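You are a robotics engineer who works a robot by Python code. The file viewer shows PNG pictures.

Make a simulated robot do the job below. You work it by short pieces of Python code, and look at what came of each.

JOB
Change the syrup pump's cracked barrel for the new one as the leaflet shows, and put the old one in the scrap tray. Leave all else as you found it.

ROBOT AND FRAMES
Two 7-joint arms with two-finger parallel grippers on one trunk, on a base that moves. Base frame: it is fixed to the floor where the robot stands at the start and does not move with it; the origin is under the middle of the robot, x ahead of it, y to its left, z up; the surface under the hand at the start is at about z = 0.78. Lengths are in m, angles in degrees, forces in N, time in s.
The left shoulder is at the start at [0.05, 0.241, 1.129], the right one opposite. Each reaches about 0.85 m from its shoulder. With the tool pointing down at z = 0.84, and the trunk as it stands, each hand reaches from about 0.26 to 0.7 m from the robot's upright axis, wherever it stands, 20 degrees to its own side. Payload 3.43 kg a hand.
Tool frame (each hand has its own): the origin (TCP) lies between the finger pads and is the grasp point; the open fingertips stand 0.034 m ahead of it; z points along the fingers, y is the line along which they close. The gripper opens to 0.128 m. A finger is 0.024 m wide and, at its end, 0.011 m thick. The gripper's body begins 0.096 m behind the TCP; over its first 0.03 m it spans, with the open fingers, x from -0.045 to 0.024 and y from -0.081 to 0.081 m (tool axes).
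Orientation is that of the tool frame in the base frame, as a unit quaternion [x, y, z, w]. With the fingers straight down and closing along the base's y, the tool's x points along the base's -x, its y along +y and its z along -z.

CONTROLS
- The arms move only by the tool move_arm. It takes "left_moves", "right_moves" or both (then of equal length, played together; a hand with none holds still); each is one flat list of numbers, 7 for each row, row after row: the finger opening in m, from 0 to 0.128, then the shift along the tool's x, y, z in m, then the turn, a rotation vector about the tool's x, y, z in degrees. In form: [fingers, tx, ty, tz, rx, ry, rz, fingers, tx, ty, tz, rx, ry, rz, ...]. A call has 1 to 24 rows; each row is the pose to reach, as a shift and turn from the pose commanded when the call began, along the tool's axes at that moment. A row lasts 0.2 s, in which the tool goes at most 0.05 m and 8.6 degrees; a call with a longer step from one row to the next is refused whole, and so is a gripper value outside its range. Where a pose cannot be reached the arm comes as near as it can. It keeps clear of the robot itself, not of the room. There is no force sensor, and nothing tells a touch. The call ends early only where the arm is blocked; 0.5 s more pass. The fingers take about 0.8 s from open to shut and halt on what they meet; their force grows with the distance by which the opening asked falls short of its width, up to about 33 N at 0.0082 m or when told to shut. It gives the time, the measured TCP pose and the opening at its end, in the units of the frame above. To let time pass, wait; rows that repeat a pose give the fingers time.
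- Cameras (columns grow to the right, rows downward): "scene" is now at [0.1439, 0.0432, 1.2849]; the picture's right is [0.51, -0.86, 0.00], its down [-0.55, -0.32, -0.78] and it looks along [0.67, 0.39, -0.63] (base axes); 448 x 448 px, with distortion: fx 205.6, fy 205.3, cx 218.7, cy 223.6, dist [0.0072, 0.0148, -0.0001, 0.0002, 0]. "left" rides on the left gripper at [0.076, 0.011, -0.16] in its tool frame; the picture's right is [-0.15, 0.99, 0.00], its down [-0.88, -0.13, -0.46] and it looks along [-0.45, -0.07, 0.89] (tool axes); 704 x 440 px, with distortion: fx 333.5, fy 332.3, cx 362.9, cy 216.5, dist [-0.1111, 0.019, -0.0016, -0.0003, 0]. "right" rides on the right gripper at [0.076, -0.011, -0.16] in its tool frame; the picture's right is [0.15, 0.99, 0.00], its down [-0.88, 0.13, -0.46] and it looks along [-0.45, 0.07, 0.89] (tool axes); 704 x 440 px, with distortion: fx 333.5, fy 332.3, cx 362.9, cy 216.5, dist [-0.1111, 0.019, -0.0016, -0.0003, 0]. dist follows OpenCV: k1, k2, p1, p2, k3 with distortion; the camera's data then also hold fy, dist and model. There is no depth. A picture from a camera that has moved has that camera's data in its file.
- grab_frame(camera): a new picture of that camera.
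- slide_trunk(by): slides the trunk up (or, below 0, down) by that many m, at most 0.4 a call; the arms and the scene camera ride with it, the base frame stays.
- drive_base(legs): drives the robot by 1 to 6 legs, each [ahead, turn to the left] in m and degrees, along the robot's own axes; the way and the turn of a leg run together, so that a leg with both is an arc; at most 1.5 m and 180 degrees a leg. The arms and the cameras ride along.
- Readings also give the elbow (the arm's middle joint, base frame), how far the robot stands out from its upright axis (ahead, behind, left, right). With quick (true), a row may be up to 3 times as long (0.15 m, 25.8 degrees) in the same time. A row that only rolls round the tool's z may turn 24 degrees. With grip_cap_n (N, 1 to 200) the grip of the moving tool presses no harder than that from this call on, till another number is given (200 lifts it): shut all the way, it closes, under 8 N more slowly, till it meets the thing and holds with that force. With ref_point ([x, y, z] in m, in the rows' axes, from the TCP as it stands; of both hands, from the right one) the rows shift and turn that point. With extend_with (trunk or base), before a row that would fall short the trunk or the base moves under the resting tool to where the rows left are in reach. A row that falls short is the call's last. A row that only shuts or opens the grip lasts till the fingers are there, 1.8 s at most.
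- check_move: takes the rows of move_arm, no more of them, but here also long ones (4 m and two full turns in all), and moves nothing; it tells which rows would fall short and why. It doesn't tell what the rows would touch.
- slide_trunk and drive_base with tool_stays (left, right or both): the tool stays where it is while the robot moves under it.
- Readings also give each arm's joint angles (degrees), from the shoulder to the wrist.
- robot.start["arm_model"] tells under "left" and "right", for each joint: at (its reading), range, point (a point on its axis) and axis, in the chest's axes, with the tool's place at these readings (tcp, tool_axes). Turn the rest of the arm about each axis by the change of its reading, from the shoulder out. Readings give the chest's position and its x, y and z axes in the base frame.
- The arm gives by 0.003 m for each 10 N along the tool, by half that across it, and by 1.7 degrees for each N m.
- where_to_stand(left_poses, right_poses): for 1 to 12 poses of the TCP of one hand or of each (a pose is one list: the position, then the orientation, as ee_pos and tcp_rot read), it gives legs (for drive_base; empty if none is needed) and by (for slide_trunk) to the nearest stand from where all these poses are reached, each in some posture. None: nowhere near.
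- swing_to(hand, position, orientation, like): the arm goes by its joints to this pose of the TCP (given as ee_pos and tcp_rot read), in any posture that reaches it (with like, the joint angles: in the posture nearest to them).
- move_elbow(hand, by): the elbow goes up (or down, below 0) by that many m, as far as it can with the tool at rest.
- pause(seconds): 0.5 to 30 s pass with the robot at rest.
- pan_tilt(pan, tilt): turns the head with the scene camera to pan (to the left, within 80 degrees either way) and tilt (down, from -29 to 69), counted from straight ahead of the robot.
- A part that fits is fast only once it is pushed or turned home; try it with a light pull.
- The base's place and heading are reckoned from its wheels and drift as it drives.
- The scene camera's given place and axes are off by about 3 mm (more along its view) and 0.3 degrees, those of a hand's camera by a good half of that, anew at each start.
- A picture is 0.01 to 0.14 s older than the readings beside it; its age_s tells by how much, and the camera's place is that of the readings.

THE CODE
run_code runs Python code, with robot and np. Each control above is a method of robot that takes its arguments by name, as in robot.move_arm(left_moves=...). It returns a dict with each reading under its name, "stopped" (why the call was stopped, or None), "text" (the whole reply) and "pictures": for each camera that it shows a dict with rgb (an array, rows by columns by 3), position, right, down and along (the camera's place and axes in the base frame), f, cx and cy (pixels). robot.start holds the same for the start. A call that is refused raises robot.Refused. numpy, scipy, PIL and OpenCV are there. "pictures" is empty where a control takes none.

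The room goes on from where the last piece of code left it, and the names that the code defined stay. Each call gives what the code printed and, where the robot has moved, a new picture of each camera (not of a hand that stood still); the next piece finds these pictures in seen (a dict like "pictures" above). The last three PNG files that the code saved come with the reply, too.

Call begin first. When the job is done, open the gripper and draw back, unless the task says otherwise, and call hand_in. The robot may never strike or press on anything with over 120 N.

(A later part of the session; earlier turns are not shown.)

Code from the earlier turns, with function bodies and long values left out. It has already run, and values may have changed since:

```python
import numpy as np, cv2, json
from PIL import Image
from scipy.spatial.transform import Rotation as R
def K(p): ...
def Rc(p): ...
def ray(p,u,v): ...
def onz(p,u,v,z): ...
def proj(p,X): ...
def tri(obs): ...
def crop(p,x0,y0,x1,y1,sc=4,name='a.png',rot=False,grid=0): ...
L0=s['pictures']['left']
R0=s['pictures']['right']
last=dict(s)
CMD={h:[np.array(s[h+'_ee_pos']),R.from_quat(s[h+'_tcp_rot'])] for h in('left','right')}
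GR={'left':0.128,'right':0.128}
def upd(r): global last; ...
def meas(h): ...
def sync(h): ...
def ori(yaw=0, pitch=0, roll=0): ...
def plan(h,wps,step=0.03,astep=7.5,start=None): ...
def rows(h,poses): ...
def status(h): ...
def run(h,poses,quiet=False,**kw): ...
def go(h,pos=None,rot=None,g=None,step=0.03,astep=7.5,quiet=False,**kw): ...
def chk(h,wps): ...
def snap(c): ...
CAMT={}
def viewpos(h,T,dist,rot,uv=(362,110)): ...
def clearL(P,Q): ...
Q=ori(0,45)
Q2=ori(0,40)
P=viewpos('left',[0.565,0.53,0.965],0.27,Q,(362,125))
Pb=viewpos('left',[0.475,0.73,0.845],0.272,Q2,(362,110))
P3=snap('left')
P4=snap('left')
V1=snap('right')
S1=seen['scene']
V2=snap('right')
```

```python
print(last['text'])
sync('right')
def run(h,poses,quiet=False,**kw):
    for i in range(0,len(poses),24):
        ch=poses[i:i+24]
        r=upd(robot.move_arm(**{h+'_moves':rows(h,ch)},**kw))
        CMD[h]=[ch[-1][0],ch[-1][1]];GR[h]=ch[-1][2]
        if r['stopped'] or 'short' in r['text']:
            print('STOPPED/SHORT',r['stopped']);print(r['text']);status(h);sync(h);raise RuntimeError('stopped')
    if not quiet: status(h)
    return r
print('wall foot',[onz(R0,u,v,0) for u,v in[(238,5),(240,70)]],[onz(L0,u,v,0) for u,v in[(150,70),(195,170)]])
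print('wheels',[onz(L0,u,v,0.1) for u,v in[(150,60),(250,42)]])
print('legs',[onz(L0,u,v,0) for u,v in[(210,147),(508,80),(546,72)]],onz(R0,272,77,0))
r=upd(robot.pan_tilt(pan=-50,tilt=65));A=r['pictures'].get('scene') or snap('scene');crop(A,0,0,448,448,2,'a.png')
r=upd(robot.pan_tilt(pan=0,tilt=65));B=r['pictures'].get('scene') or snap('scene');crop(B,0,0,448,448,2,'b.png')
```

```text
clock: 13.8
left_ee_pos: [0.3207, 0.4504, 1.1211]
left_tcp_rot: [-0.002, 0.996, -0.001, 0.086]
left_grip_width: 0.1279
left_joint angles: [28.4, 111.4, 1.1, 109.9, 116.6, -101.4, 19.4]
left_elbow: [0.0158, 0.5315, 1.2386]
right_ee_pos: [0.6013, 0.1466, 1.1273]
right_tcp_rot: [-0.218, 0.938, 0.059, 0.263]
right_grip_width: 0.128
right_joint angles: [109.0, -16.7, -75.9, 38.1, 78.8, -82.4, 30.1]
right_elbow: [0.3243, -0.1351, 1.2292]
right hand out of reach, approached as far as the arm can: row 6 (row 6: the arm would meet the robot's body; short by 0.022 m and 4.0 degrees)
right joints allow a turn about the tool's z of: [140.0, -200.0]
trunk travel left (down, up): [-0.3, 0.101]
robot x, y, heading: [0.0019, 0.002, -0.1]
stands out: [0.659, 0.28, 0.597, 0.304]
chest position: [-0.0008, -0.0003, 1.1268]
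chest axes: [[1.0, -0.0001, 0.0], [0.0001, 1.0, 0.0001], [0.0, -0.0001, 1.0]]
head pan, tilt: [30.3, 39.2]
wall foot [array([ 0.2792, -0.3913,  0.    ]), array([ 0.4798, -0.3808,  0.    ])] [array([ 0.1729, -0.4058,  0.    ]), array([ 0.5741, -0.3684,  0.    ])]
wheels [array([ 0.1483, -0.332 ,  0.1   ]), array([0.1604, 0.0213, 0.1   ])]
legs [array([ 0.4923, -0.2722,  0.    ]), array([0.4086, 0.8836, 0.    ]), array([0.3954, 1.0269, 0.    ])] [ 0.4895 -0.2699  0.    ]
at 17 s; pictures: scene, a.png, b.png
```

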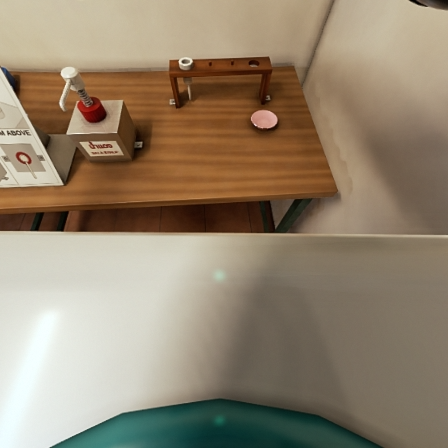

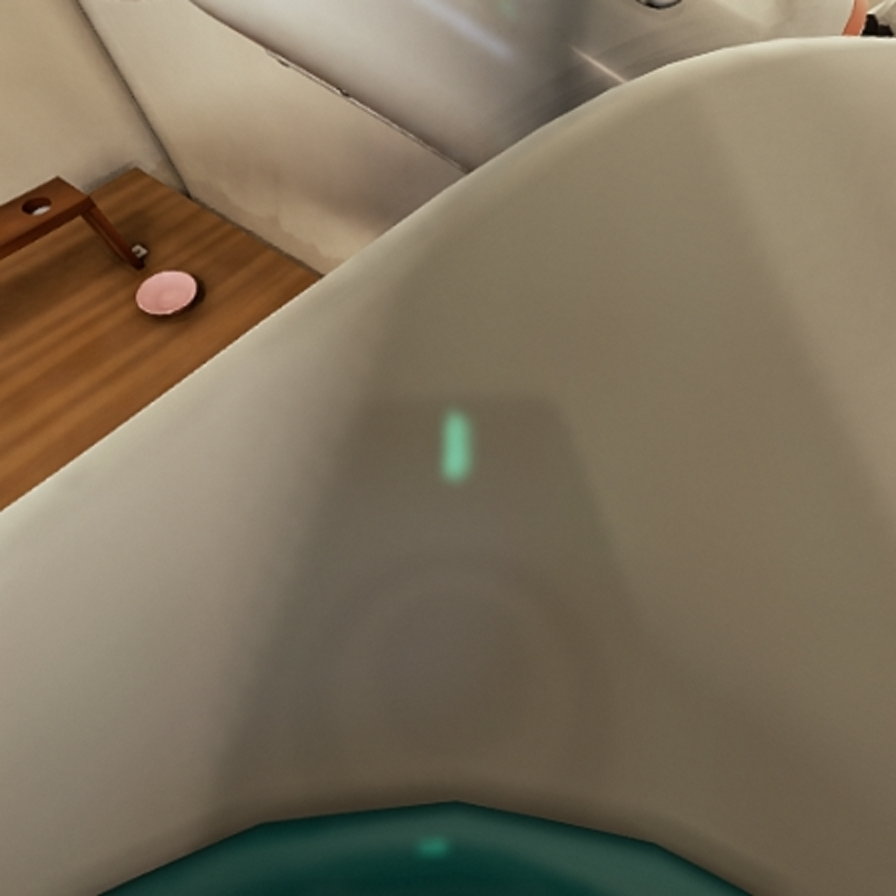

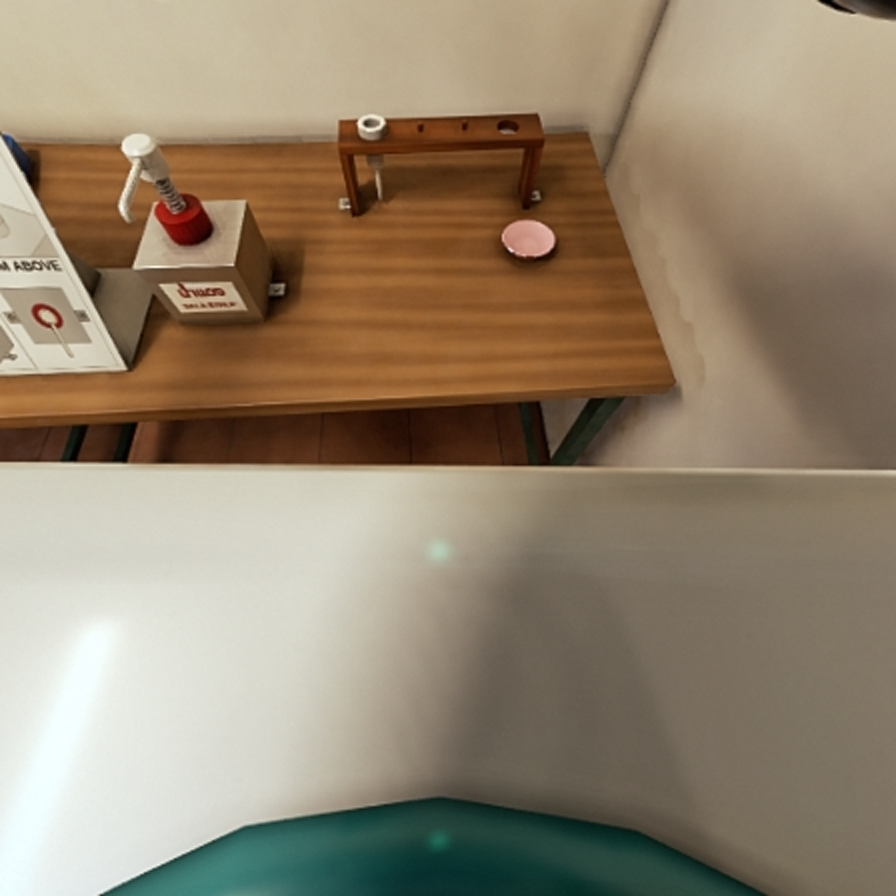

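```python
r=upd(robot.pan_tilt(pan=10,tilt=40))
go('right',[0.45,-0.05,1.12],ori(0,10))
print(last['right_elbow'])
r=chk('left',[([0.25,0.42,1.08],ori(-70,0))])
if 'every row' in r['text']:
    go('left',[0.25,0.42,1.08],ori(-70,0)); T1=snap('left');crop(T1,0,0,704,440,2,'a.png',grid=50)
```

```text
right t 20.8 pos [ 0.4491 -0.0475  1.1204] err mm [-0.9  2.5  0.4] deg [ 0.  -0.4 -0.1] grip 0.128 J [117.1, 18.5, -83.3, 88.7, 105.9, -102.1, 73.0]
[0.3163, -0.3211, 1.2654]
every row is in reach
left t 23.3 pos [0.2493 0.4202 1.0803] err mm [-0.7  0.2  0.3] deg [ 0.3 -0.  -0. ] grip 0.1279 J [39.2, 119.7, -14.4, 122.6, 124.8, -99.7, -48.5]
at 23 s; pictures: scene, right, left, a.png
```

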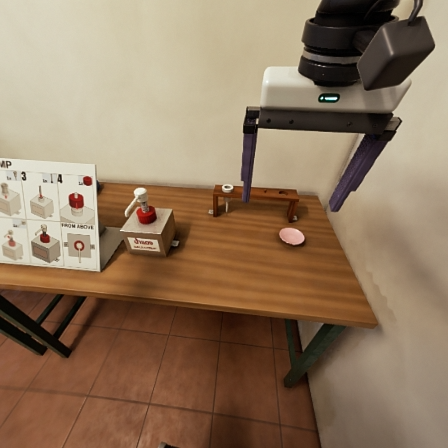

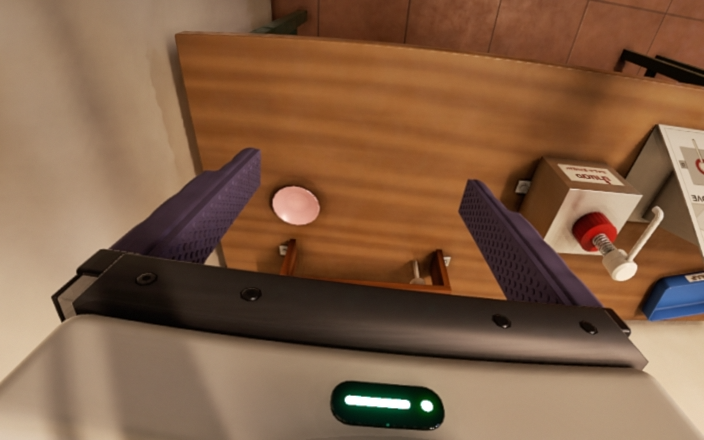

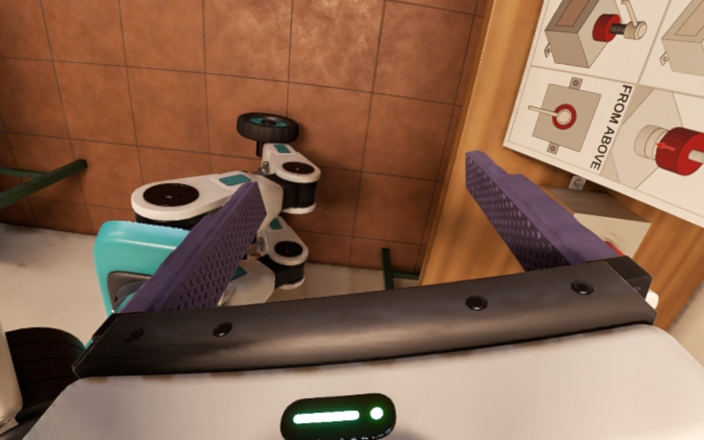

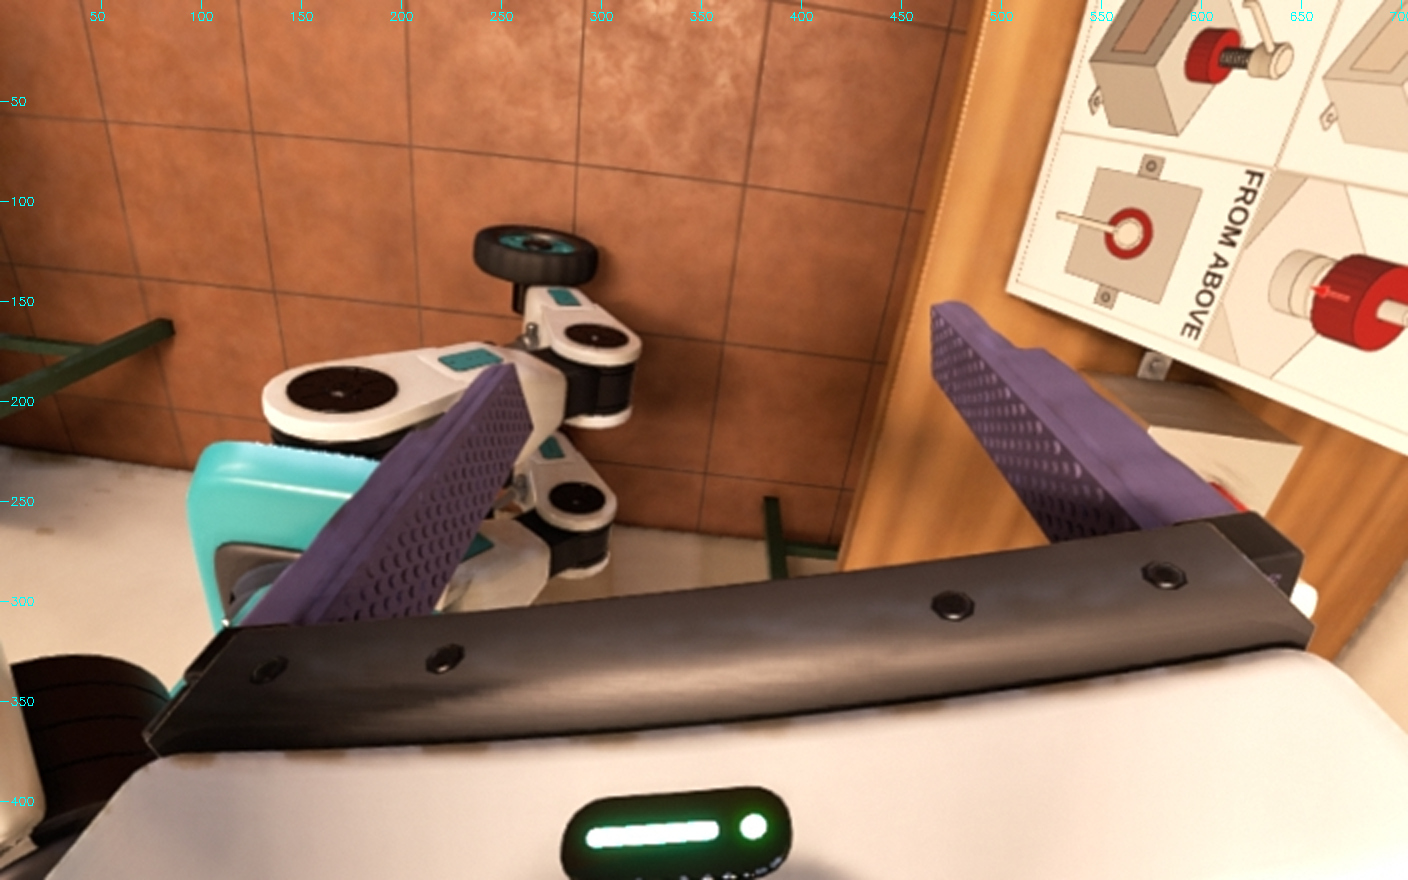

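```python
print(last['text'])
print('knee',[onz(T1,320,172,z) for z in(.25,.35,.45)])
print('pelvis',[onz(T1,282,200,z) for z in(.5,.6,.7,.8)])
print('wheel',onz(T1,267,122,.1))
def pose7(p,q): return list(map(float,p))+list(map(float,q.as_quat()))
ps=[pose7([0.60,0.315,z],ori(y)) for z in(0.9,1.08) for y in(0,60)]+[pose7([0.80,0.09,z],ori(0)) for z in(0.9,1.04)]+[pose7([0.82,-0.14,z],ori(0)) for z in(0.9,1.04)]
r=robot.where_to_stand(right_poses=ps);print(r['text'])
```

```text
clock: 23.3
left_ee_pos: [0.2493, 0.4202, 1.0803]
left_tcp_rot: [0.574, 0.819, 0.002, -0.001]
left_grip_width: 0.1279
left_joint angles: [39.2, 119.7, -14.4, 122.6, 124.8, -99.7, -48.5]
left_elbow: [-0.0261, 0.513, 1.2567]
right_ee_pos: [0.4493, -0.0475, 1.1203]
right_tcp_rot: [0.001, 0.996, 0.0, 0.089]
right_grip_width: 0.128
right_joint angles: [116.9, 18.5, -83.3, 88.6, 105.9, -102.1, 72.8]
right_elbow: [0.3177, -0.3219, 1.2649]
left joints allow a turn about the tool's z of: [130.0, -240.0]
trunk travel left (down, up): [-0.3, 0.101]
robot x, y, heading: [0.0019, 0.002, -0.1]
stands out: [0.476, 0.28, 0.584, 0.381]
chest position: [0.0006, 0.0003, 1.1274]
chest axes: [[1.0, 0.0, -0.0002], [0.0, 1.0, -0.0002], [0.0002, 0.0002, 1.0]]
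head pan, tilt: [10.1, 40.1]
knee [array([0.1715, 0.1255, 0.25  ]), array([0.1778, 0.1628, 0.35  ]), array([0.184 , 0.2001, 0.45  ])]
pelvis [array([0.1059, 0.1288, 0.5   ]), array([0.1232, 0.1783, 0.6   ]), array([0.1404, 0.2277, 0.7   ]), array([0.1577, 0.2772, 0.8   ])]
wheel [-0.0423  0.2132  0.1   ]
legs: [[0.0, 18.4], [0.2372, 0.0], [0.0, 11.6]]
by: 0.1
at 23 s; pictures: scene
```

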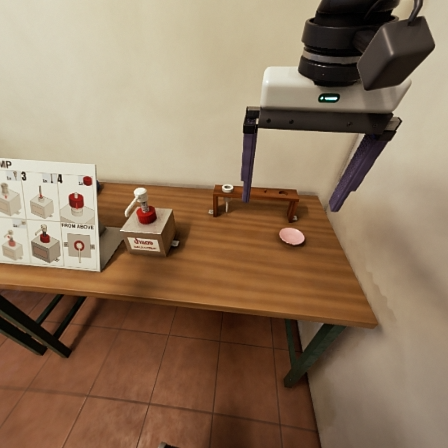

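```python
print('rear table leg',onz(T1,86,165,0))
r=upd(robot.drive_base(legs=[[0.05,30]]));print(r['stopped'],r['robot x, y, heading'],r['right_elbow'])
r=upd(robot.slide_trunk(by=0.09));print(r['stopped'],r['trunk travel left (down, up)'])
r=upd(robot.drive_base(legs=[[0.05,30],[0.12,0],[0,-52]]));print(r['text'])
sync('left');sync('right')
```

```text
rear table leg [-0.8215 -0.1216  0.    ]
None [0.0462, 0.0113, 29.9] [0.4815, -0.1076, 1.2653]
None [-0.389, 0.012]
clock: 32.2
left_ee_pos: [0.331, 0.5987, 1.1705]
left_tcp_rot: [0.516, 0.857, 0.0, -0.001]
left_grip_width: 0.1279
left_joint angles: [39.1, 119.5, -14.4, 122.5, 124.6, -99.8, -48.2]
left_elbow: [0.0417, 0.6563, 1.3447]
right_ee_pos: [0.5929, 0.1629, 1.2095]
right_tcp_rot: [-0.066, 0.994, 0.006, 0.089]
right_grip_width: 0.128
right_joint angles: [116.7, 18.4, -82.9, 88.6, 105.7, -102.3, 72.9]
right_elbow: [0.5008, -0.1254, 1.3558]
trunk travel left (down, up): [-0.389, 0.012]
robot x, y, heading: [0.138, 0.1528, 8.0]
stands out: [0.476, 0.28, 0.585, 0.381]
chest position: [0.1411, 0.1496, 1.2187]
chest axes: [[0.9908, 0.1356, 0.0], [-0.1356, 0.9908, -0.0002], [-0.0001, 0.0002, 1.0]]
head pan, tilt: [10.1, 40.1]
at 32 s; pictures: scene, right, left
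```

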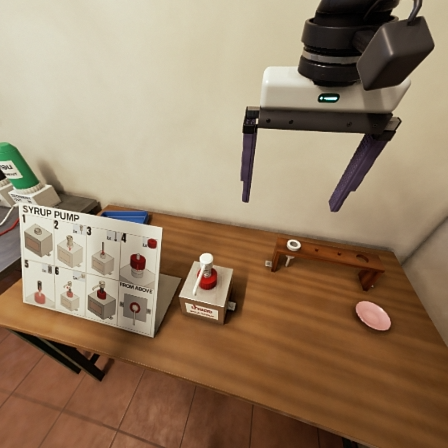

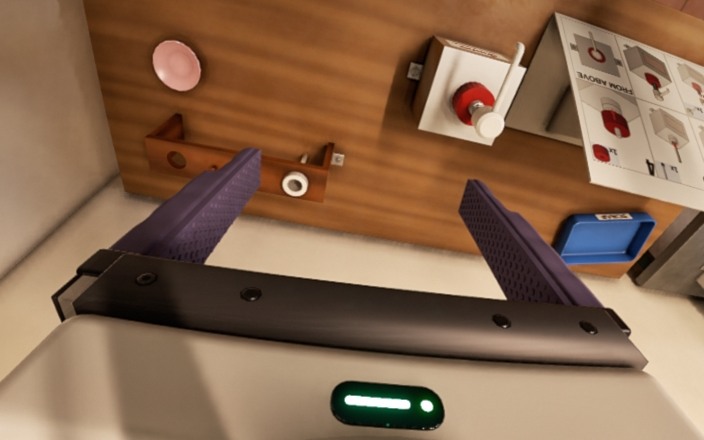

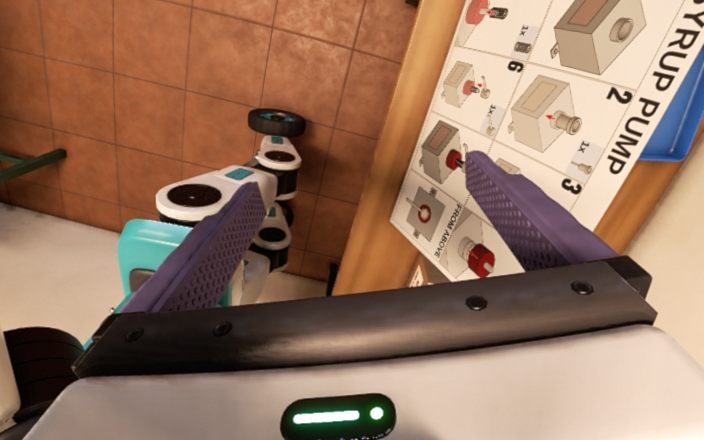

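```python
r=upd(robot.drive_base(legs=[[0.08,0]]));print(r['stopped'],r['robot x, y, heading'],r['chest position'])
sync('left');sync('right')
chk('right',[([0.60,0.315,1.08],ori(8)),([0.60,0.315,0.91],ori(8))])
chk('right',[([0.80,0.09,1.05],ori(4)),([0.80,0.09,0.9],ori(4)),([0.82,-0.14,0.9],ori(4)),([0.82,-0.14,1.05],ori(4))])
```

```text
None [0.2215, 0.1618, 7.9] [0.2248, 0.1598, 1.2192]
every row is in reach
every row is in reach
at 33 s; pictures: scene, right, left
```

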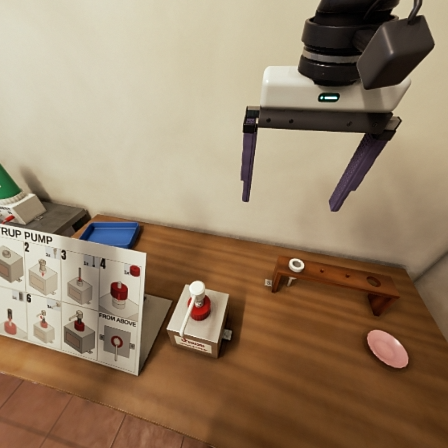

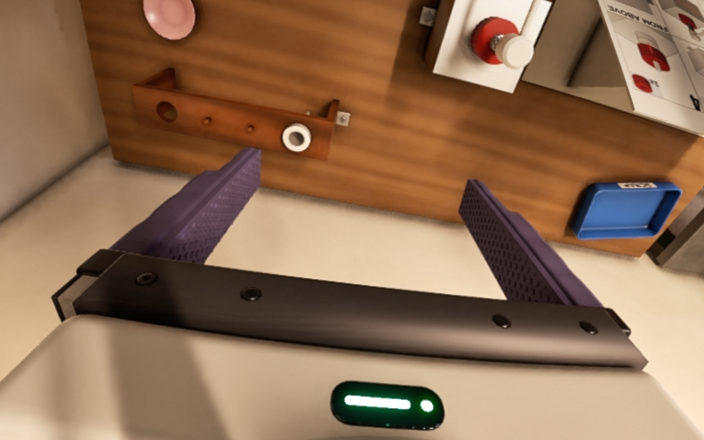

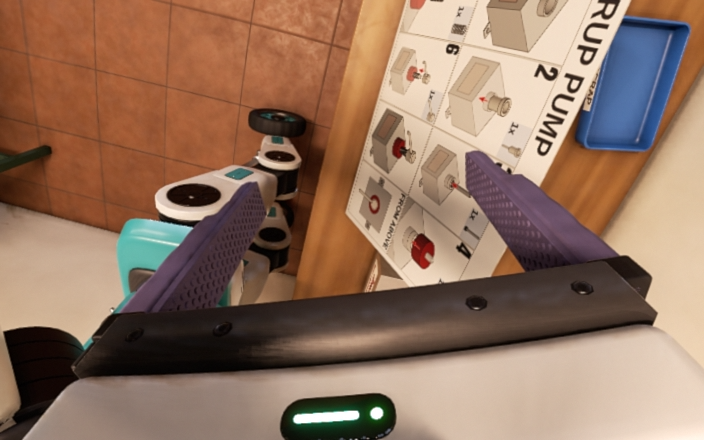

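```python
V3=seen['right'];S2=seen['scene'];L2=seen['left']
print('head',tri([(V3,517,52),(S2,197,288)]))
print('leaf TR',tri([(V3,633,112),(S2,146,253),(L2,492,276)]))
print('barrel',tri([(V3,296,138),(S2,296.5,263.5)]))
print('hole',tri([(V3,166.5,111.5),(S2,373,281)]))
for h,p in(('right',V3),('left',L2)):
    P,Q=meas(h);print(h,Q.inv().apply(p['position']-P),Q.inv().as_matrix()@Rc(p))
```

```text
head (array([0.5951, 0.3138, 0.9816]), [0.0018, 0.0018])
leaf TR (array([0.6277, 0.4798, 0.9859]), [0.0219, 0.0189, 0.0124])
barrel (array([0.7927, 0.1004, 0.9123]), [0.0003, 0.0003])
hole (array([ 0.8123, -0.0984,  0.8927]), [0.0007, 0.0007])
right [ 0.0752 -0.0105 -0.1606] [[ 0.1457 -0.8799 -0.4522]
 [ 0.9893  0.129   0.0677]
 [-0.0012 -0.4573  0.8893]]
left [ 0.0769  0.0105 -0.1605] [[-0.1451 -0.882  -0.4483]
 [ 0.9895 -0.1289 -0.0665]
 [ 0.0009 -0.4532  0.8914]]
at 33 s; pictures: none, as the robot has not moved
```

```python
print('leaf TR',tri([(V3,633,112),(S2,146,253)]))
PICS={}
def shot(name,c):
    r=upd(robot.grab_frame(camera=c));p=r['pictures'][c]
    if c!='scene': p['cmd']=(CMD[c][0].copy(),CMD[c][1]);p['meas']=meas(c);p['cam']=c
    PICS[name]=p;return p
go('right',[0.595,0.30,1.12],ori(5));go('right',[0.595,0.31,1.05],ori(5));shot('p0','right')
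go('right',[0.595,0.31,1.05],ori(90));shot('p1','right')
go('right',[0.595,0.25,1.02],ori(90,25));shot('p2','right')
crop(PICS['p0'],220,0,520,260,4,'a.png',grid=20);crop(PICS['p1'],220,0,520,260,4,'b.png',grid=20);crop(PICS['p2'],220,0,520,260,4,'c.png',grid=20)
```

```text
leaf TR (array([0.6016, 0.4259, 1.0468]), [0.0024, 0.0024])
right t 34.7 pos [0.5927 0.2997 1.1202] err mm [-2.3 -0.3  0.2] deg [ 0.  -0.1 -0.1] grip 0.128 J [109.1, -2.9, -86.0, 80.4, 108.3, -96.0, 87.7]
right t 35.7 pos [0.5928 0.3098 1.0519] err mm [-2.2 -0.2  1.9] deg [0.1 0.  0. ] grip 0.128 J [103.2, -4.0, -91.7, 82.6, 103.3, -89.1, 89.2]
right t 38.5 pos [0.5921 0.3118 1.0513] err mm [-2.9  1.8  1.3] deg [ 0.1 -0.2  0.2] grip 0.128 J [99.9, -4.2, -87.7, 82.6, 99.4, -92.7, 4.7]
right t 39.7 pos [0.59   0.251  1.0219] err mm [-5.   1.   1.9] deg [ 0.2 -0.5 -0.1] grip 0.128 J [87.9, 25.6, -84.2, 114.6, 86.9, -70.3, 7.2]
at 40 s; pictures: scene, right, left, a.png, b.png, c.png
```

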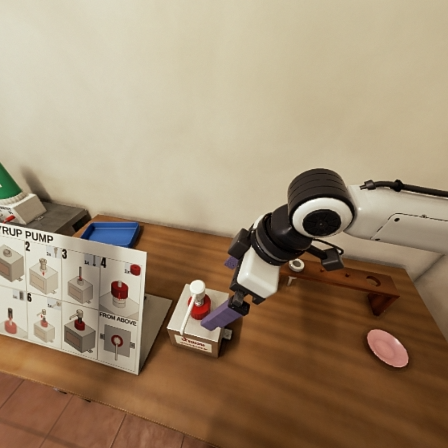

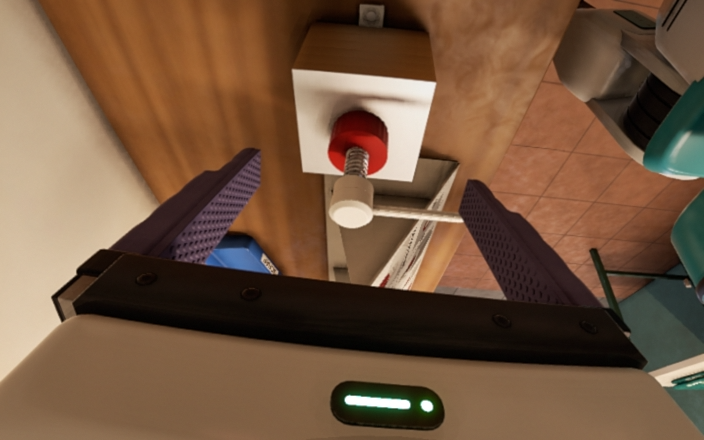

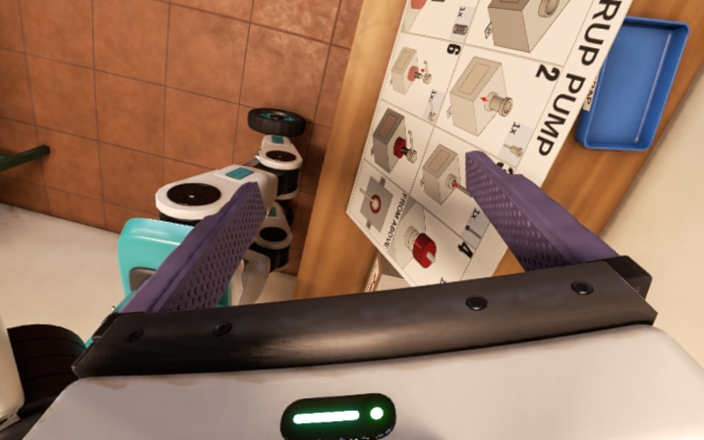

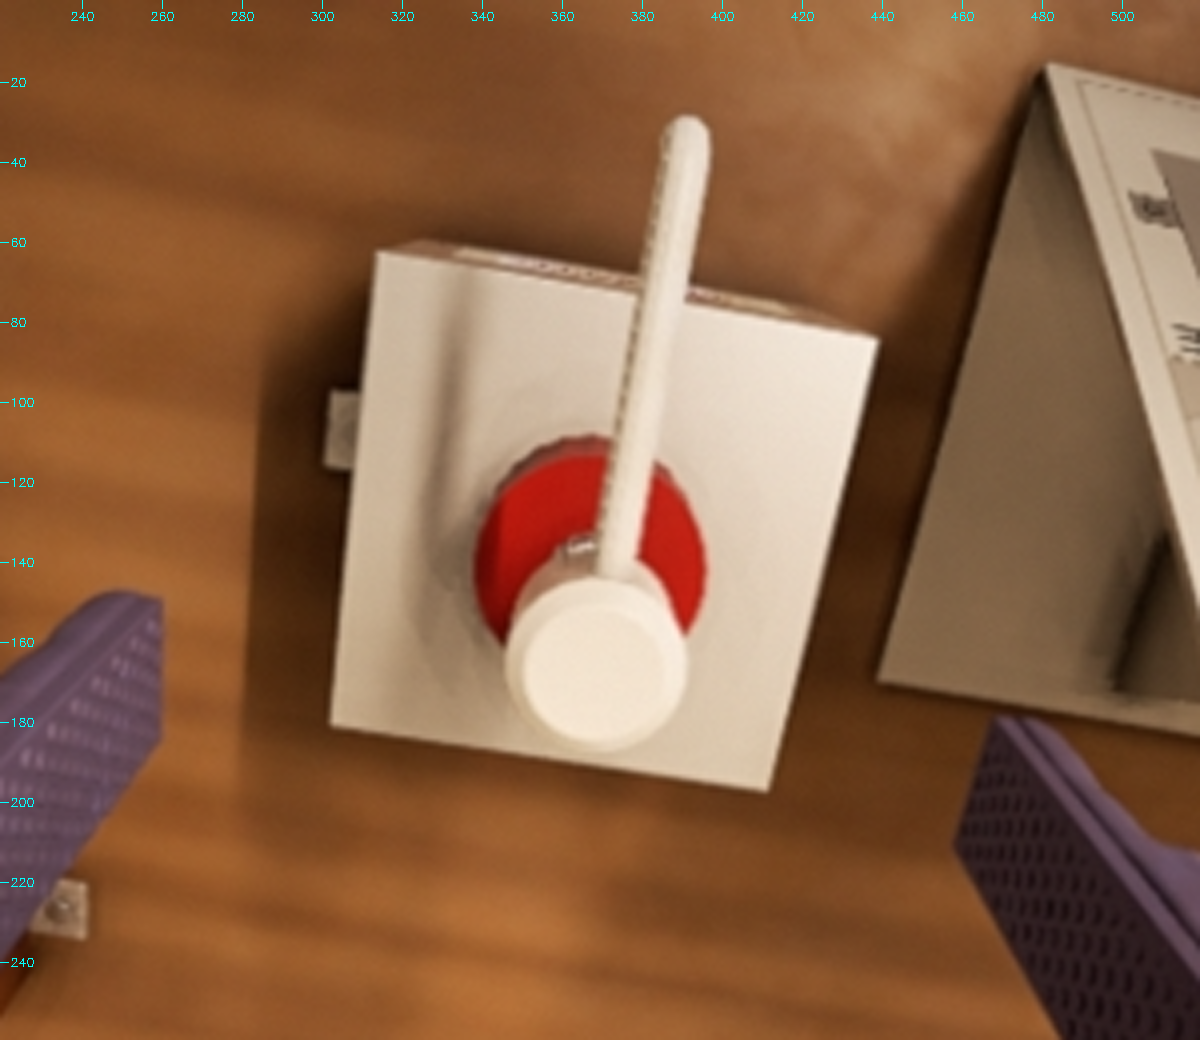

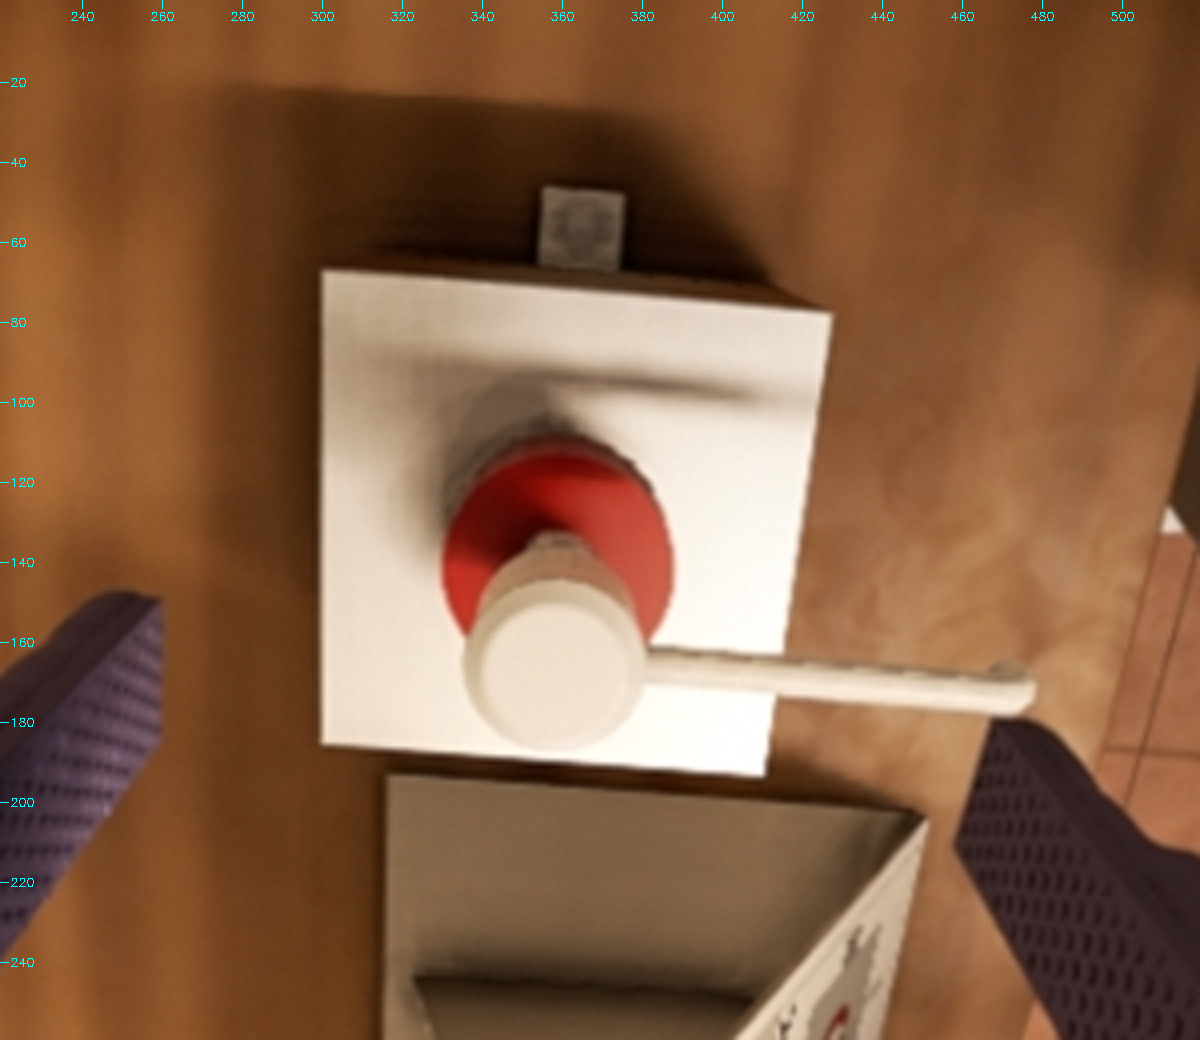

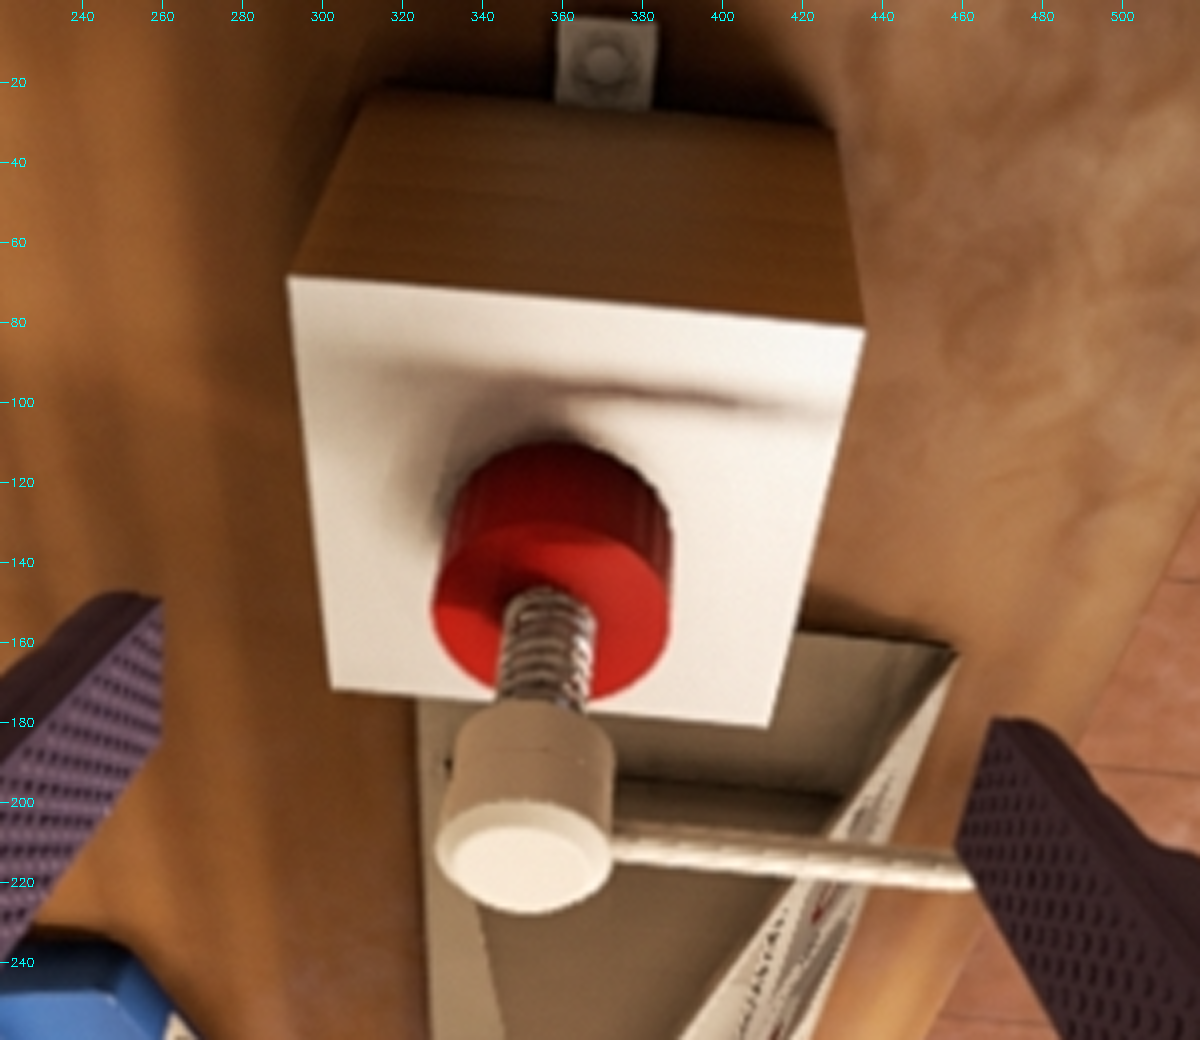

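```python
from scipy.ndimage import map_coordinates, gaussian_filter
from scipy.optimize import least_squares
def undist(p,uv):
    return cv2.undistortPointsIter(np.array(uv,float).reshape(-1,1,2),K(p),np.array(p['dist'],float),None,None,(3,100,1e-10))[:,0]
def dist_(p,n):
    n=np.atleast_2d(n);return cv2.projectPoints(np.c_[n,np.ones(len(n))],np.zeros(3),np.zeros(3),K(p),np.array(p['dist'],float))[0][:,0]
def edges(p,uv,nr,w=2.5):
    if 'fl' not in p: p['fl']=gaussian_filter(p['rgb'].astype(float),(0.5,0.5,0))
    t=np.arange(-w,w+1e-6,0.1);pts=uv[:,None,:]+t[None,:,None]*nr[:,None,:]
    def sm(P): return np.stack([map_coordinates(p['fl'][...,c],[P[...,1],P[...,0]],order=3,mode='nearest') for c in range(3)],-1)
    g=np.linalg.norm(sm(pts+0.5*nr[:,None,:])-sm(pts-0.5*nr[:,None,:]),axis=-1)
    i=g.argmax(1);ok=(i>0)&(i<len(t)-1)
    return uv+t[i][:,None]*nr,g.max(1)*ok
def line_ref(p,a,b,w=2.5,thr=12):
    na,nb=undist(p,[a,b]);f=np.linspace(.05,.95,50)[:,None];uv=dist_(p,na+(nb-na)*f)
    d=np.array(b,float)-a;d/=np.linalg.norm(d);nr=np.tile([-d[1],d[0]],(len(uv),1))
    e,g=edges(p,uv,nr,w);n=undist(p,e[g>thr]);best=None;rs=np.random.RandomState(0)
    for _ in range(100):
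        i,j=rs.choice(len(n),2,replace=False);l=np.cross([*n[i],1],[*n[j],1]);l/=np.linalg.norm(l[:2]);m=np.abs(n@l[:2]+l[2])*333<0.35
        if best is None or m.sum()>best.sum(): best=m
    q=n[best];c=q.mean(0);v=np.linalg.svd(q-c)[2][1];return np.array([*v,-v@c])
def quad_ref(p,c,w=2.5):
    ls=[line_ref(p,np.array(c[i],float),np.array(c[(i+1)%4],float),w) for i in range(4)];o=[]
    for i in range(4): x=np.cross(ls[i-1],ls[i]);o.append(x[:2]/x[2])
    return dist_(p,np.array(o))
def cv(pts,x0=220,y0=0,sc=4): return np.array(pts,float)/sc+[x0,y0]-0.5
# order: front-right(-x,-y), front-left(-x,+y), back-left, back-right
BC={'p0':cv([(377,251),(879,340),(768,791),(331,724)]),'p1':cv([(833,314),(764,775),(322,743),(323,269)]),'p2':cv([(865,329),(768,727),(332,688),(288,276)])}
for k in BC: BC[k]=quad_ref(PICS[k],BC[k])
BX=[]
for i in range(4):
    X,e=tri([(PICS[k],*BC[k][i]) for k in BC]);BX.append(X);print(X,e)
BX=np.array(BX);print(BX.mean(0),[np.linalg.norm(BX[i]-BX[i-1]) for i in range(4)])
for nm,P,Q in[('p3',[0.60,0.30,1.05],ori(140)),('p4',[0.60,0.23,0.99],ori(90,45)),('p5',[0.58,0.28,1.06],ori(45,15)),('p6',[0.56,0.31,1.04],ori(0,20)),('p7',[0.60,0.31,1.05],ori(-40,0))]:
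    r=chk('right',[(P,Q)])
    if 'every row' in r['text']:
        if nm=='p4': go('right',[0.60,0.23,1.05],ori(90,20),quiet=True)
        if nm=='p5': go('right',[0.60,0.23,1.05],ori(90,20),quiet=True)
        go('right',P,Q);shot(nm,'right')
crop(PICS['p4'],220,0,520,260,4,'a.png',grid=20)
```

```text
[0.541  0.2493 0.8777] [0.0013, 0.001, 0.0008]
[0.5322 0.3688 0.8766] [0.0011, 0.0011, 0.0008]
[0.6518 0.3771 0.8771] [0.0009, 0.0009, 0.0007]
[0.66   0.2574 0.8785] [0.001, 0.0008, 0.0006]
[0.5962 0.3132 0.8775] [np.float64(0.11926107074856844), np.float64(0.11978545812632761), np.float64(0.1199258702380678), np.float64(0.12002124013170702)]
every row is in reach
right t 41.9 pos [0.5976 0.2999 1.0529] err mm [-2.4 -0.1  2.9] deg [-0.  0.  0.] grip 0.128 J [97.8, -2.3, -86.5, 84.1, 97.4, -93.9, -45.4]
every row is in reach
right t 45.2 pos [0.5972 0.2313 0.9913] err mm [-2.8  1.3  1.3] deg [ 0.3 -0.4 -0. ] grip 0.128 J [72.6, 42.6, -83.3, 122.6, 79.3, -47.3, -4.6]
every row is in reach
right t 48.4 pos [0.577  0.2806 1.0613] err mm [-3.   0.6  1.3] deg [ 0.1 -0.1 -0.1] grip 0.128 J [99.9, 7.8, -86.6, 107.9, 87.2, -84.7, 64.0]
every row is in reach
right t 50.2 pos [0.556  0.3107 1.0404] err mm [-4.   0.7  0.4] deg [-0.2 -0.  -0.2] grip 0.128 J [102.4, -8.7, -91.5, 99.9, 83.6, -93.6, 116.1]
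every row is in reach
right t 51.8 pos [0.5974 0.3121 1.0517] err mm [-2.6  2.1  1.7] deg [0.1 0.1 0. ] grip 0.128 J [96.8, -4.2, -85.7, 81.9, 96.2, -94.5, 134.3]
at 52 s; pictures: scene, right, a.png
```

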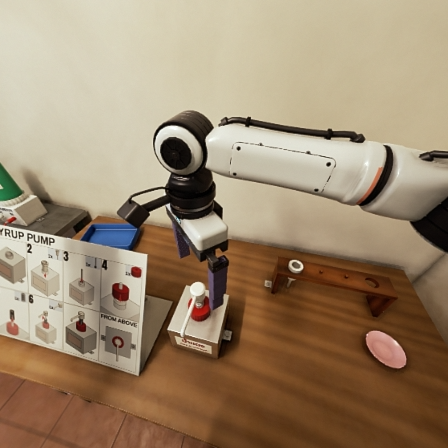

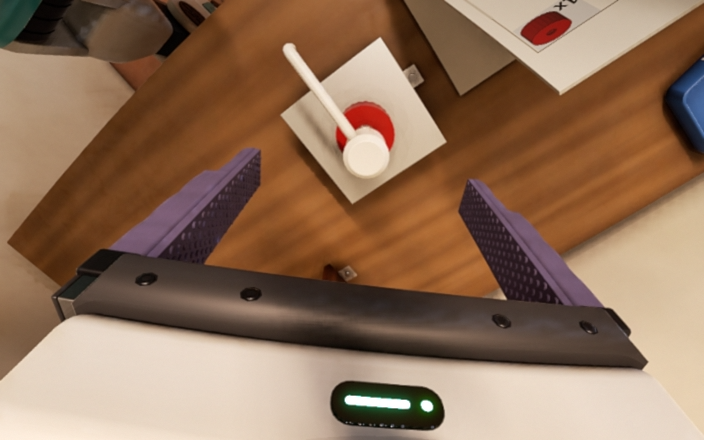

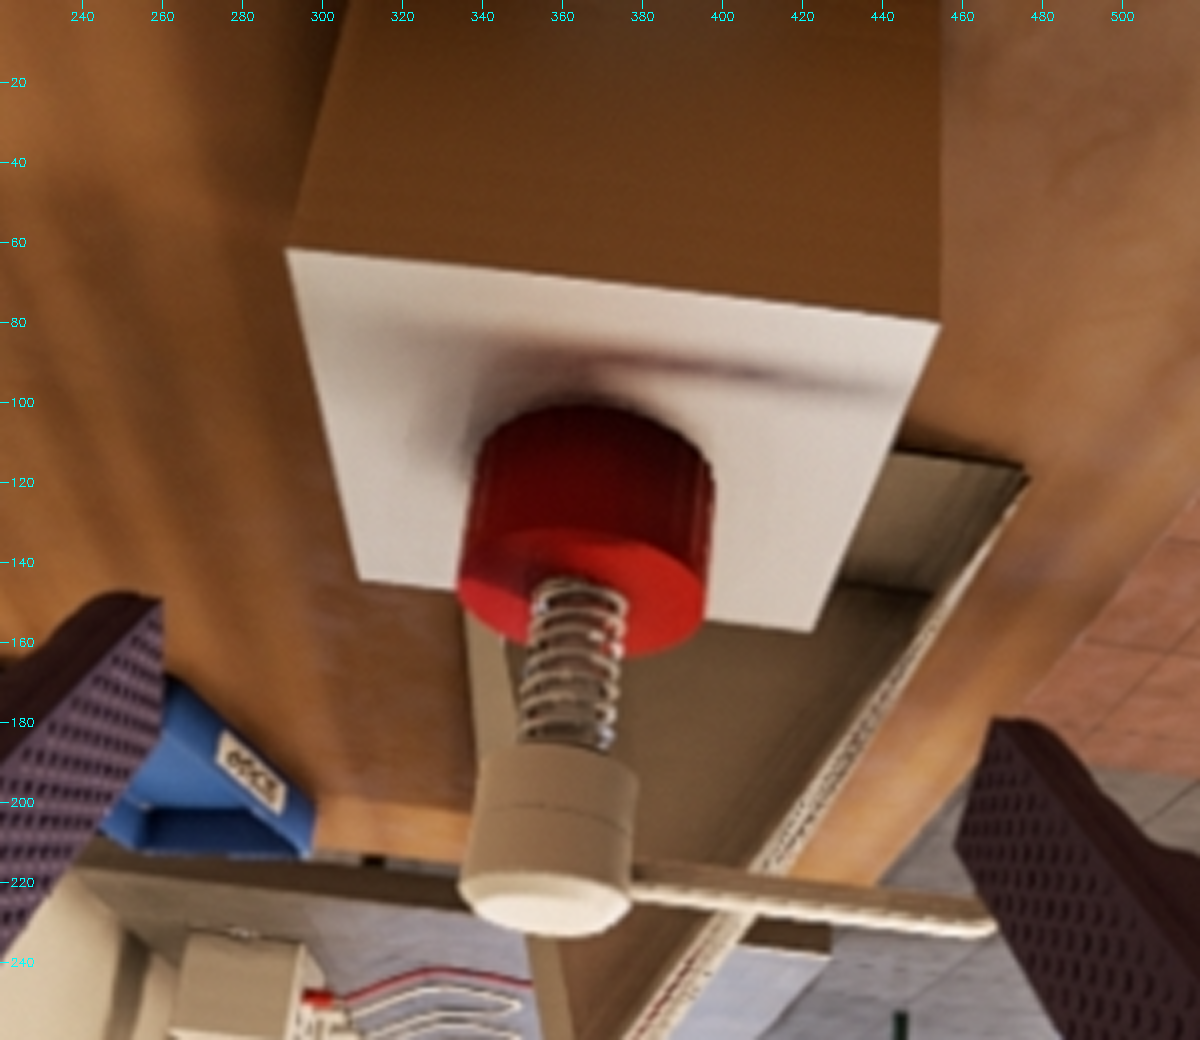

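```python
for k in['p3','p4','p5','p6','p7']:
    c=proj(PICS[k],BX);c=quad_ref(PICS[k],c,4);BC[k]=quad_ref(PICS[k],c,1.5)
def boxpts(b):
    h=b[4]/2;return R.from_euler('z',b[3]).apply([[-h,-h,0],[-h,h,0],[h,h,0],[h,-h,0]])+b[:3]
def mkcam(p,P,Q,he):
    t,M=he;o=dict(p);W=Q.as_matrix()@M;o.update(position=P+Q.apply(t),right=W[:,0],down=W[:,1],along=W[:,2]);return o
M0=R.from_matrix(CAMT['right'][1]);t0=np.array([0.076,-0.011,-0.16])
ks=list(BC)
def calib(src):
    def res(x):
        he=(t0+x[:3],(R.from_rotvec(x[3:6])*M0).as_matrix());b=x[6:11];o=[x[:3]/0.002,x[3:6]/0.005]
        for i,k in enumerate(ks):
            P,Q=src(PICS[k]);d=x[11+6*i:17+6*i]
            c=mkcam(PICS[k],P+d[:3],R.from_rotvec(d[3:])*Q,he)
            o+=[((proj(c,boxpts(b))-BC[k])/0.15).ravel(),d[:3]/0.0006,d[3:]/0.002]
        return np.concatenate(o)
    x0=np.zeros(11+6*len(ks));x0[6:11]=[.596,.313,.8775,.07,.12]
    f=least_squares(res,x0,x_scale=0.001);x=f.x
    print('cost',f.cost,'he t',t0+x[:3],'rot',np.degrees(x[3:6]),'box',x[6:11],np.degrees(x[9]))
    print('sd',np.sqrt(np.diag(np.linalg.inv(f.jac.T@f.jac)))[:11]*1000)
    print(np.c_[x[11:].reshape(-1,6)[:,:3]*1000,np.degrees(x[11:].reshape(-1,6)[:,3:])].round(2));return x
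xc=calib(lambda p:p['cmd']);xm=calib(lambda p:p['meas'])
def fromcam(p):
    Q=R.from_matrix(Rc(p))*M0.inv();return p['position']-Q.apply(t0),Q
xk=calib(fromcam)
```

```text
cost 31.438499262730105 he t [ 0.0752 -0.0116 -0.1603] rot [ 0.0753 -0.0595 -0.3959] box [0.5978 0.3142 0.8775 0.0777 0.1196] 4.451898481146759
sd [0.8087 0.7102 1.8271 1.6394 1.2832 3.0985 0.2967 0.3146 1.0684 3.2177
 0.8348]
[[ 0.32 -0.37 -0.2  -0.03  0.    0.  ]
 [ 0.    0.38 -0.23  0.02 -0.04  0.2 ]
 [-0.53 -0.09  0.17  0.1  -0.07 -0.03]
 [ 0.3  -0.05  0.68 -0.04 -0.02  0.  ]
 [-0.09  0.07  0.08  0.08 -0.14  0.15]
 [ 0.15  0.28 -0.17  0.11  0.09 -0.16]
 [-0.38 -0.75 -0.51  0.01  0.07 -0.14]
 [ 0.22  0.52  0.18  0.11  0.04 -0.02]]
cost 21.26599672554244 he t [ 0.0742 -0.0116 -0.1608] rot [-0.0181  0.0665 -0.0309] box [0.5951 0.3154 0.8797 0.0719 0.1196] 4.120668276228811
sd [0.8046 0.7095 1.8275 1.6404 1.284  3.0927 0.2964 0.3152 1.0645 3.212
 0.834 ]
[[-0.3   0.32 -0.34  0.02  0.04  0.02]
 [-0.29 -0.51  0.11 -0.05  0.02  0.08]
 [ 0.55 -0.32 -0.23  0.06 -0.06 -0.04]
 [ 0.2   0.79 -0.2   0.05 -0.03  0.02]
 [-0.63 -0.24  0.03 -0.04 -0.03  0.04]
 [-0.01  0.41 -0.05  0.09  0.08 -0.1 ]
 [ 0.42 -0.04  0.43  0.05 -0.04 -0.01]
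 [ 0.05 -0.41  0.25 -0.02  0.05  0.01]]
cost 21.48048629667577 he t [ 0.0743 -0.0112 -0.1604] rot [-0.1633 -0.0344 -0.1297] box [0.5959 0.3144 0.8804 0.0732 0.119 ] 4.1949483106584635
sd [0.8045 0.7075 1.8264 1.6402 1.2843 3.0949 0.2959 0.3148 1.0632 3.2133
 0.8337]
[[-0.28  0.25 -0.26  0.02  0.04  0.04]
 [-0.11  0.31  1.11  0.05 -0.   -0.  ]
 [ 0.04 -0.28  0.38  0.08 -0.03 -0.04]
 [-0.52 -0.16  0.13 -0.05  0.07 -0.05]
 [ 0.2  -0.08 -0.06 -0.02 -0.05 -0.03]
 [ 0.66 -0.2  -0.09  0.01 -0.01 -0.  ]
 [ 0.17 -0.16 -0.39  0.01  0.01  0.04]
 [-0.16  0.33 -0.82  0.06  0.09  0.01]]
at 52 s; pictures: none, as the robot has not moved
```

```python
HE={'right':(t0+xc[:3],(R.from_rotvec(xc[3:6])*M0).as_matrix())}
BOX=xc[6:11].copy();BP=boxpts(BOX);AX=BOX[:2].copy();ZB=BOX[2]
def cam(k):
    p=PICS[k] if isinstance(k,str) else k
    return mkcam(p,*p['cmd'],HE[p['cam']]) if 'cmd' in p and p['cam'] in HE else p
C={}
for i,k in enumerate(ks):
    d=xc[11+6*i:17+6*i];P,Q=PICS[k]['cmd'];C[k]=mkcam(PICS[k],P+d[:3],R.from_rotvec(d[3:])*Q,HE['right'])
def circ(x,y,z,r,n=72):
    a=np.linspace(0,2*np.pi,n,endpoint=False);return np.c_[x+r*np.cos(a),y+r*np.sin(a),np.full(n,z)]
def over(c,curves,box,sc=6,name='a.png',rot=False,gam=1.0):
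    x0,y0,x1,y1=box;im=cv2.resize(np.ascontiguousarray(c['rgb'][y0:y1,x0:x1]),None,fx=sc,fy=sc,interpolation=cv2.INTER_CUBIC)
    if gam!=1: im=(255*(im/255.)**gam).astype(np.uint8)
    cols=[(0,255,0),(0,255,255),(255,0,255),(0,120,255),(255,255,0)]
    for j,X in enumerate(curves):
        for u,v in np.atleast_2d(proj(c,X)):
            if abs(u)<5000 and abs(v)<5000: cv2.circle(im,(int(round((u-x0+.5)*sc-.5)),int(round((v-y0+.5)*sc-.5))),1,cols[j%5],-1)
    if rot: im=np.ascontiguousarray(im[::-1,::-1])
    if name: Image.fromarray(im).save(name)
    return im
def cfit(cs,x0,free=(1,1,1,1),ws=(3,2,1.5),thr=10,side=None):
    x=np.array(x0,float);fr=np.array(free,bool)
    for w in ws:
        obs=[]
        for c in cs:
            X=circ(*x);uv=proj(c,X);t=np.roll(uv,-1,0)-np.roll(uv,1,0);t/=np.linalg.norm(t,axis=1)[:,None];nr=np.c_[-t[:,1],t[:,0]]
            e,g=edges(c,uv,nr,w);m=g>thr
            if side:
                d=c['position'][:2]-x[:2];d/=np.linalg.norm(d);m&=((X[:,:2]-x[:2])@d/x[3]*side>-0.15)
            obs.append((c,e,nr,m))
        def res(y):
            z=x.copy();z[fr]=y;return np.concatenate([(((proj(c,circ(*z))-e)*nr).sum(1))[m] for c,e,nr,m in obs])
        f=least_squares(res,x[fr],loss='cauchy',f_scale=0.3,x_scale=0.001);x[fr]=f.x
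    print('circle',x,'n',len(f.fun),'inl',int((abs(f.fun)<0.5).sum()));return x
cs=[C[k] for k in ks]
print(tri([(C['p2'],*cv([(525,868)])[0]),(C['p1'],*cv([(553,670)])[0]),(C['p4'],*cv([(545,908)])[0])]))
col=cfit(cs,[*AX,0.915,0.0265],ws=(5,3,1.5))
hd=cfit(cs,[*AX,0.979,0.0165],ws=(4,2,1.5))
cur=[circ(*col),circ(*col[:2],ZB+0.004,col[3]),circ(*hd),circ(*AX,0.953,0.0155),circ(*AX,0.935,0.0095)]
Image.fromarray(np.hstack([over(C[k],cur,(310,90,420,245),6,None) for k in('p2','p4')])).save('a.png')
```

```text
(array([0.5977, 0.3141, 0.9786]), [0.0007, 0.0006, 0.0005])
circle [0.5978 0.3141 0.9091 0.0266] n 419 inl 373
circle [0.5976 0.3145 0.9764 0.0168] n 518 inl 388
at 52 s; pictures: a.png
```

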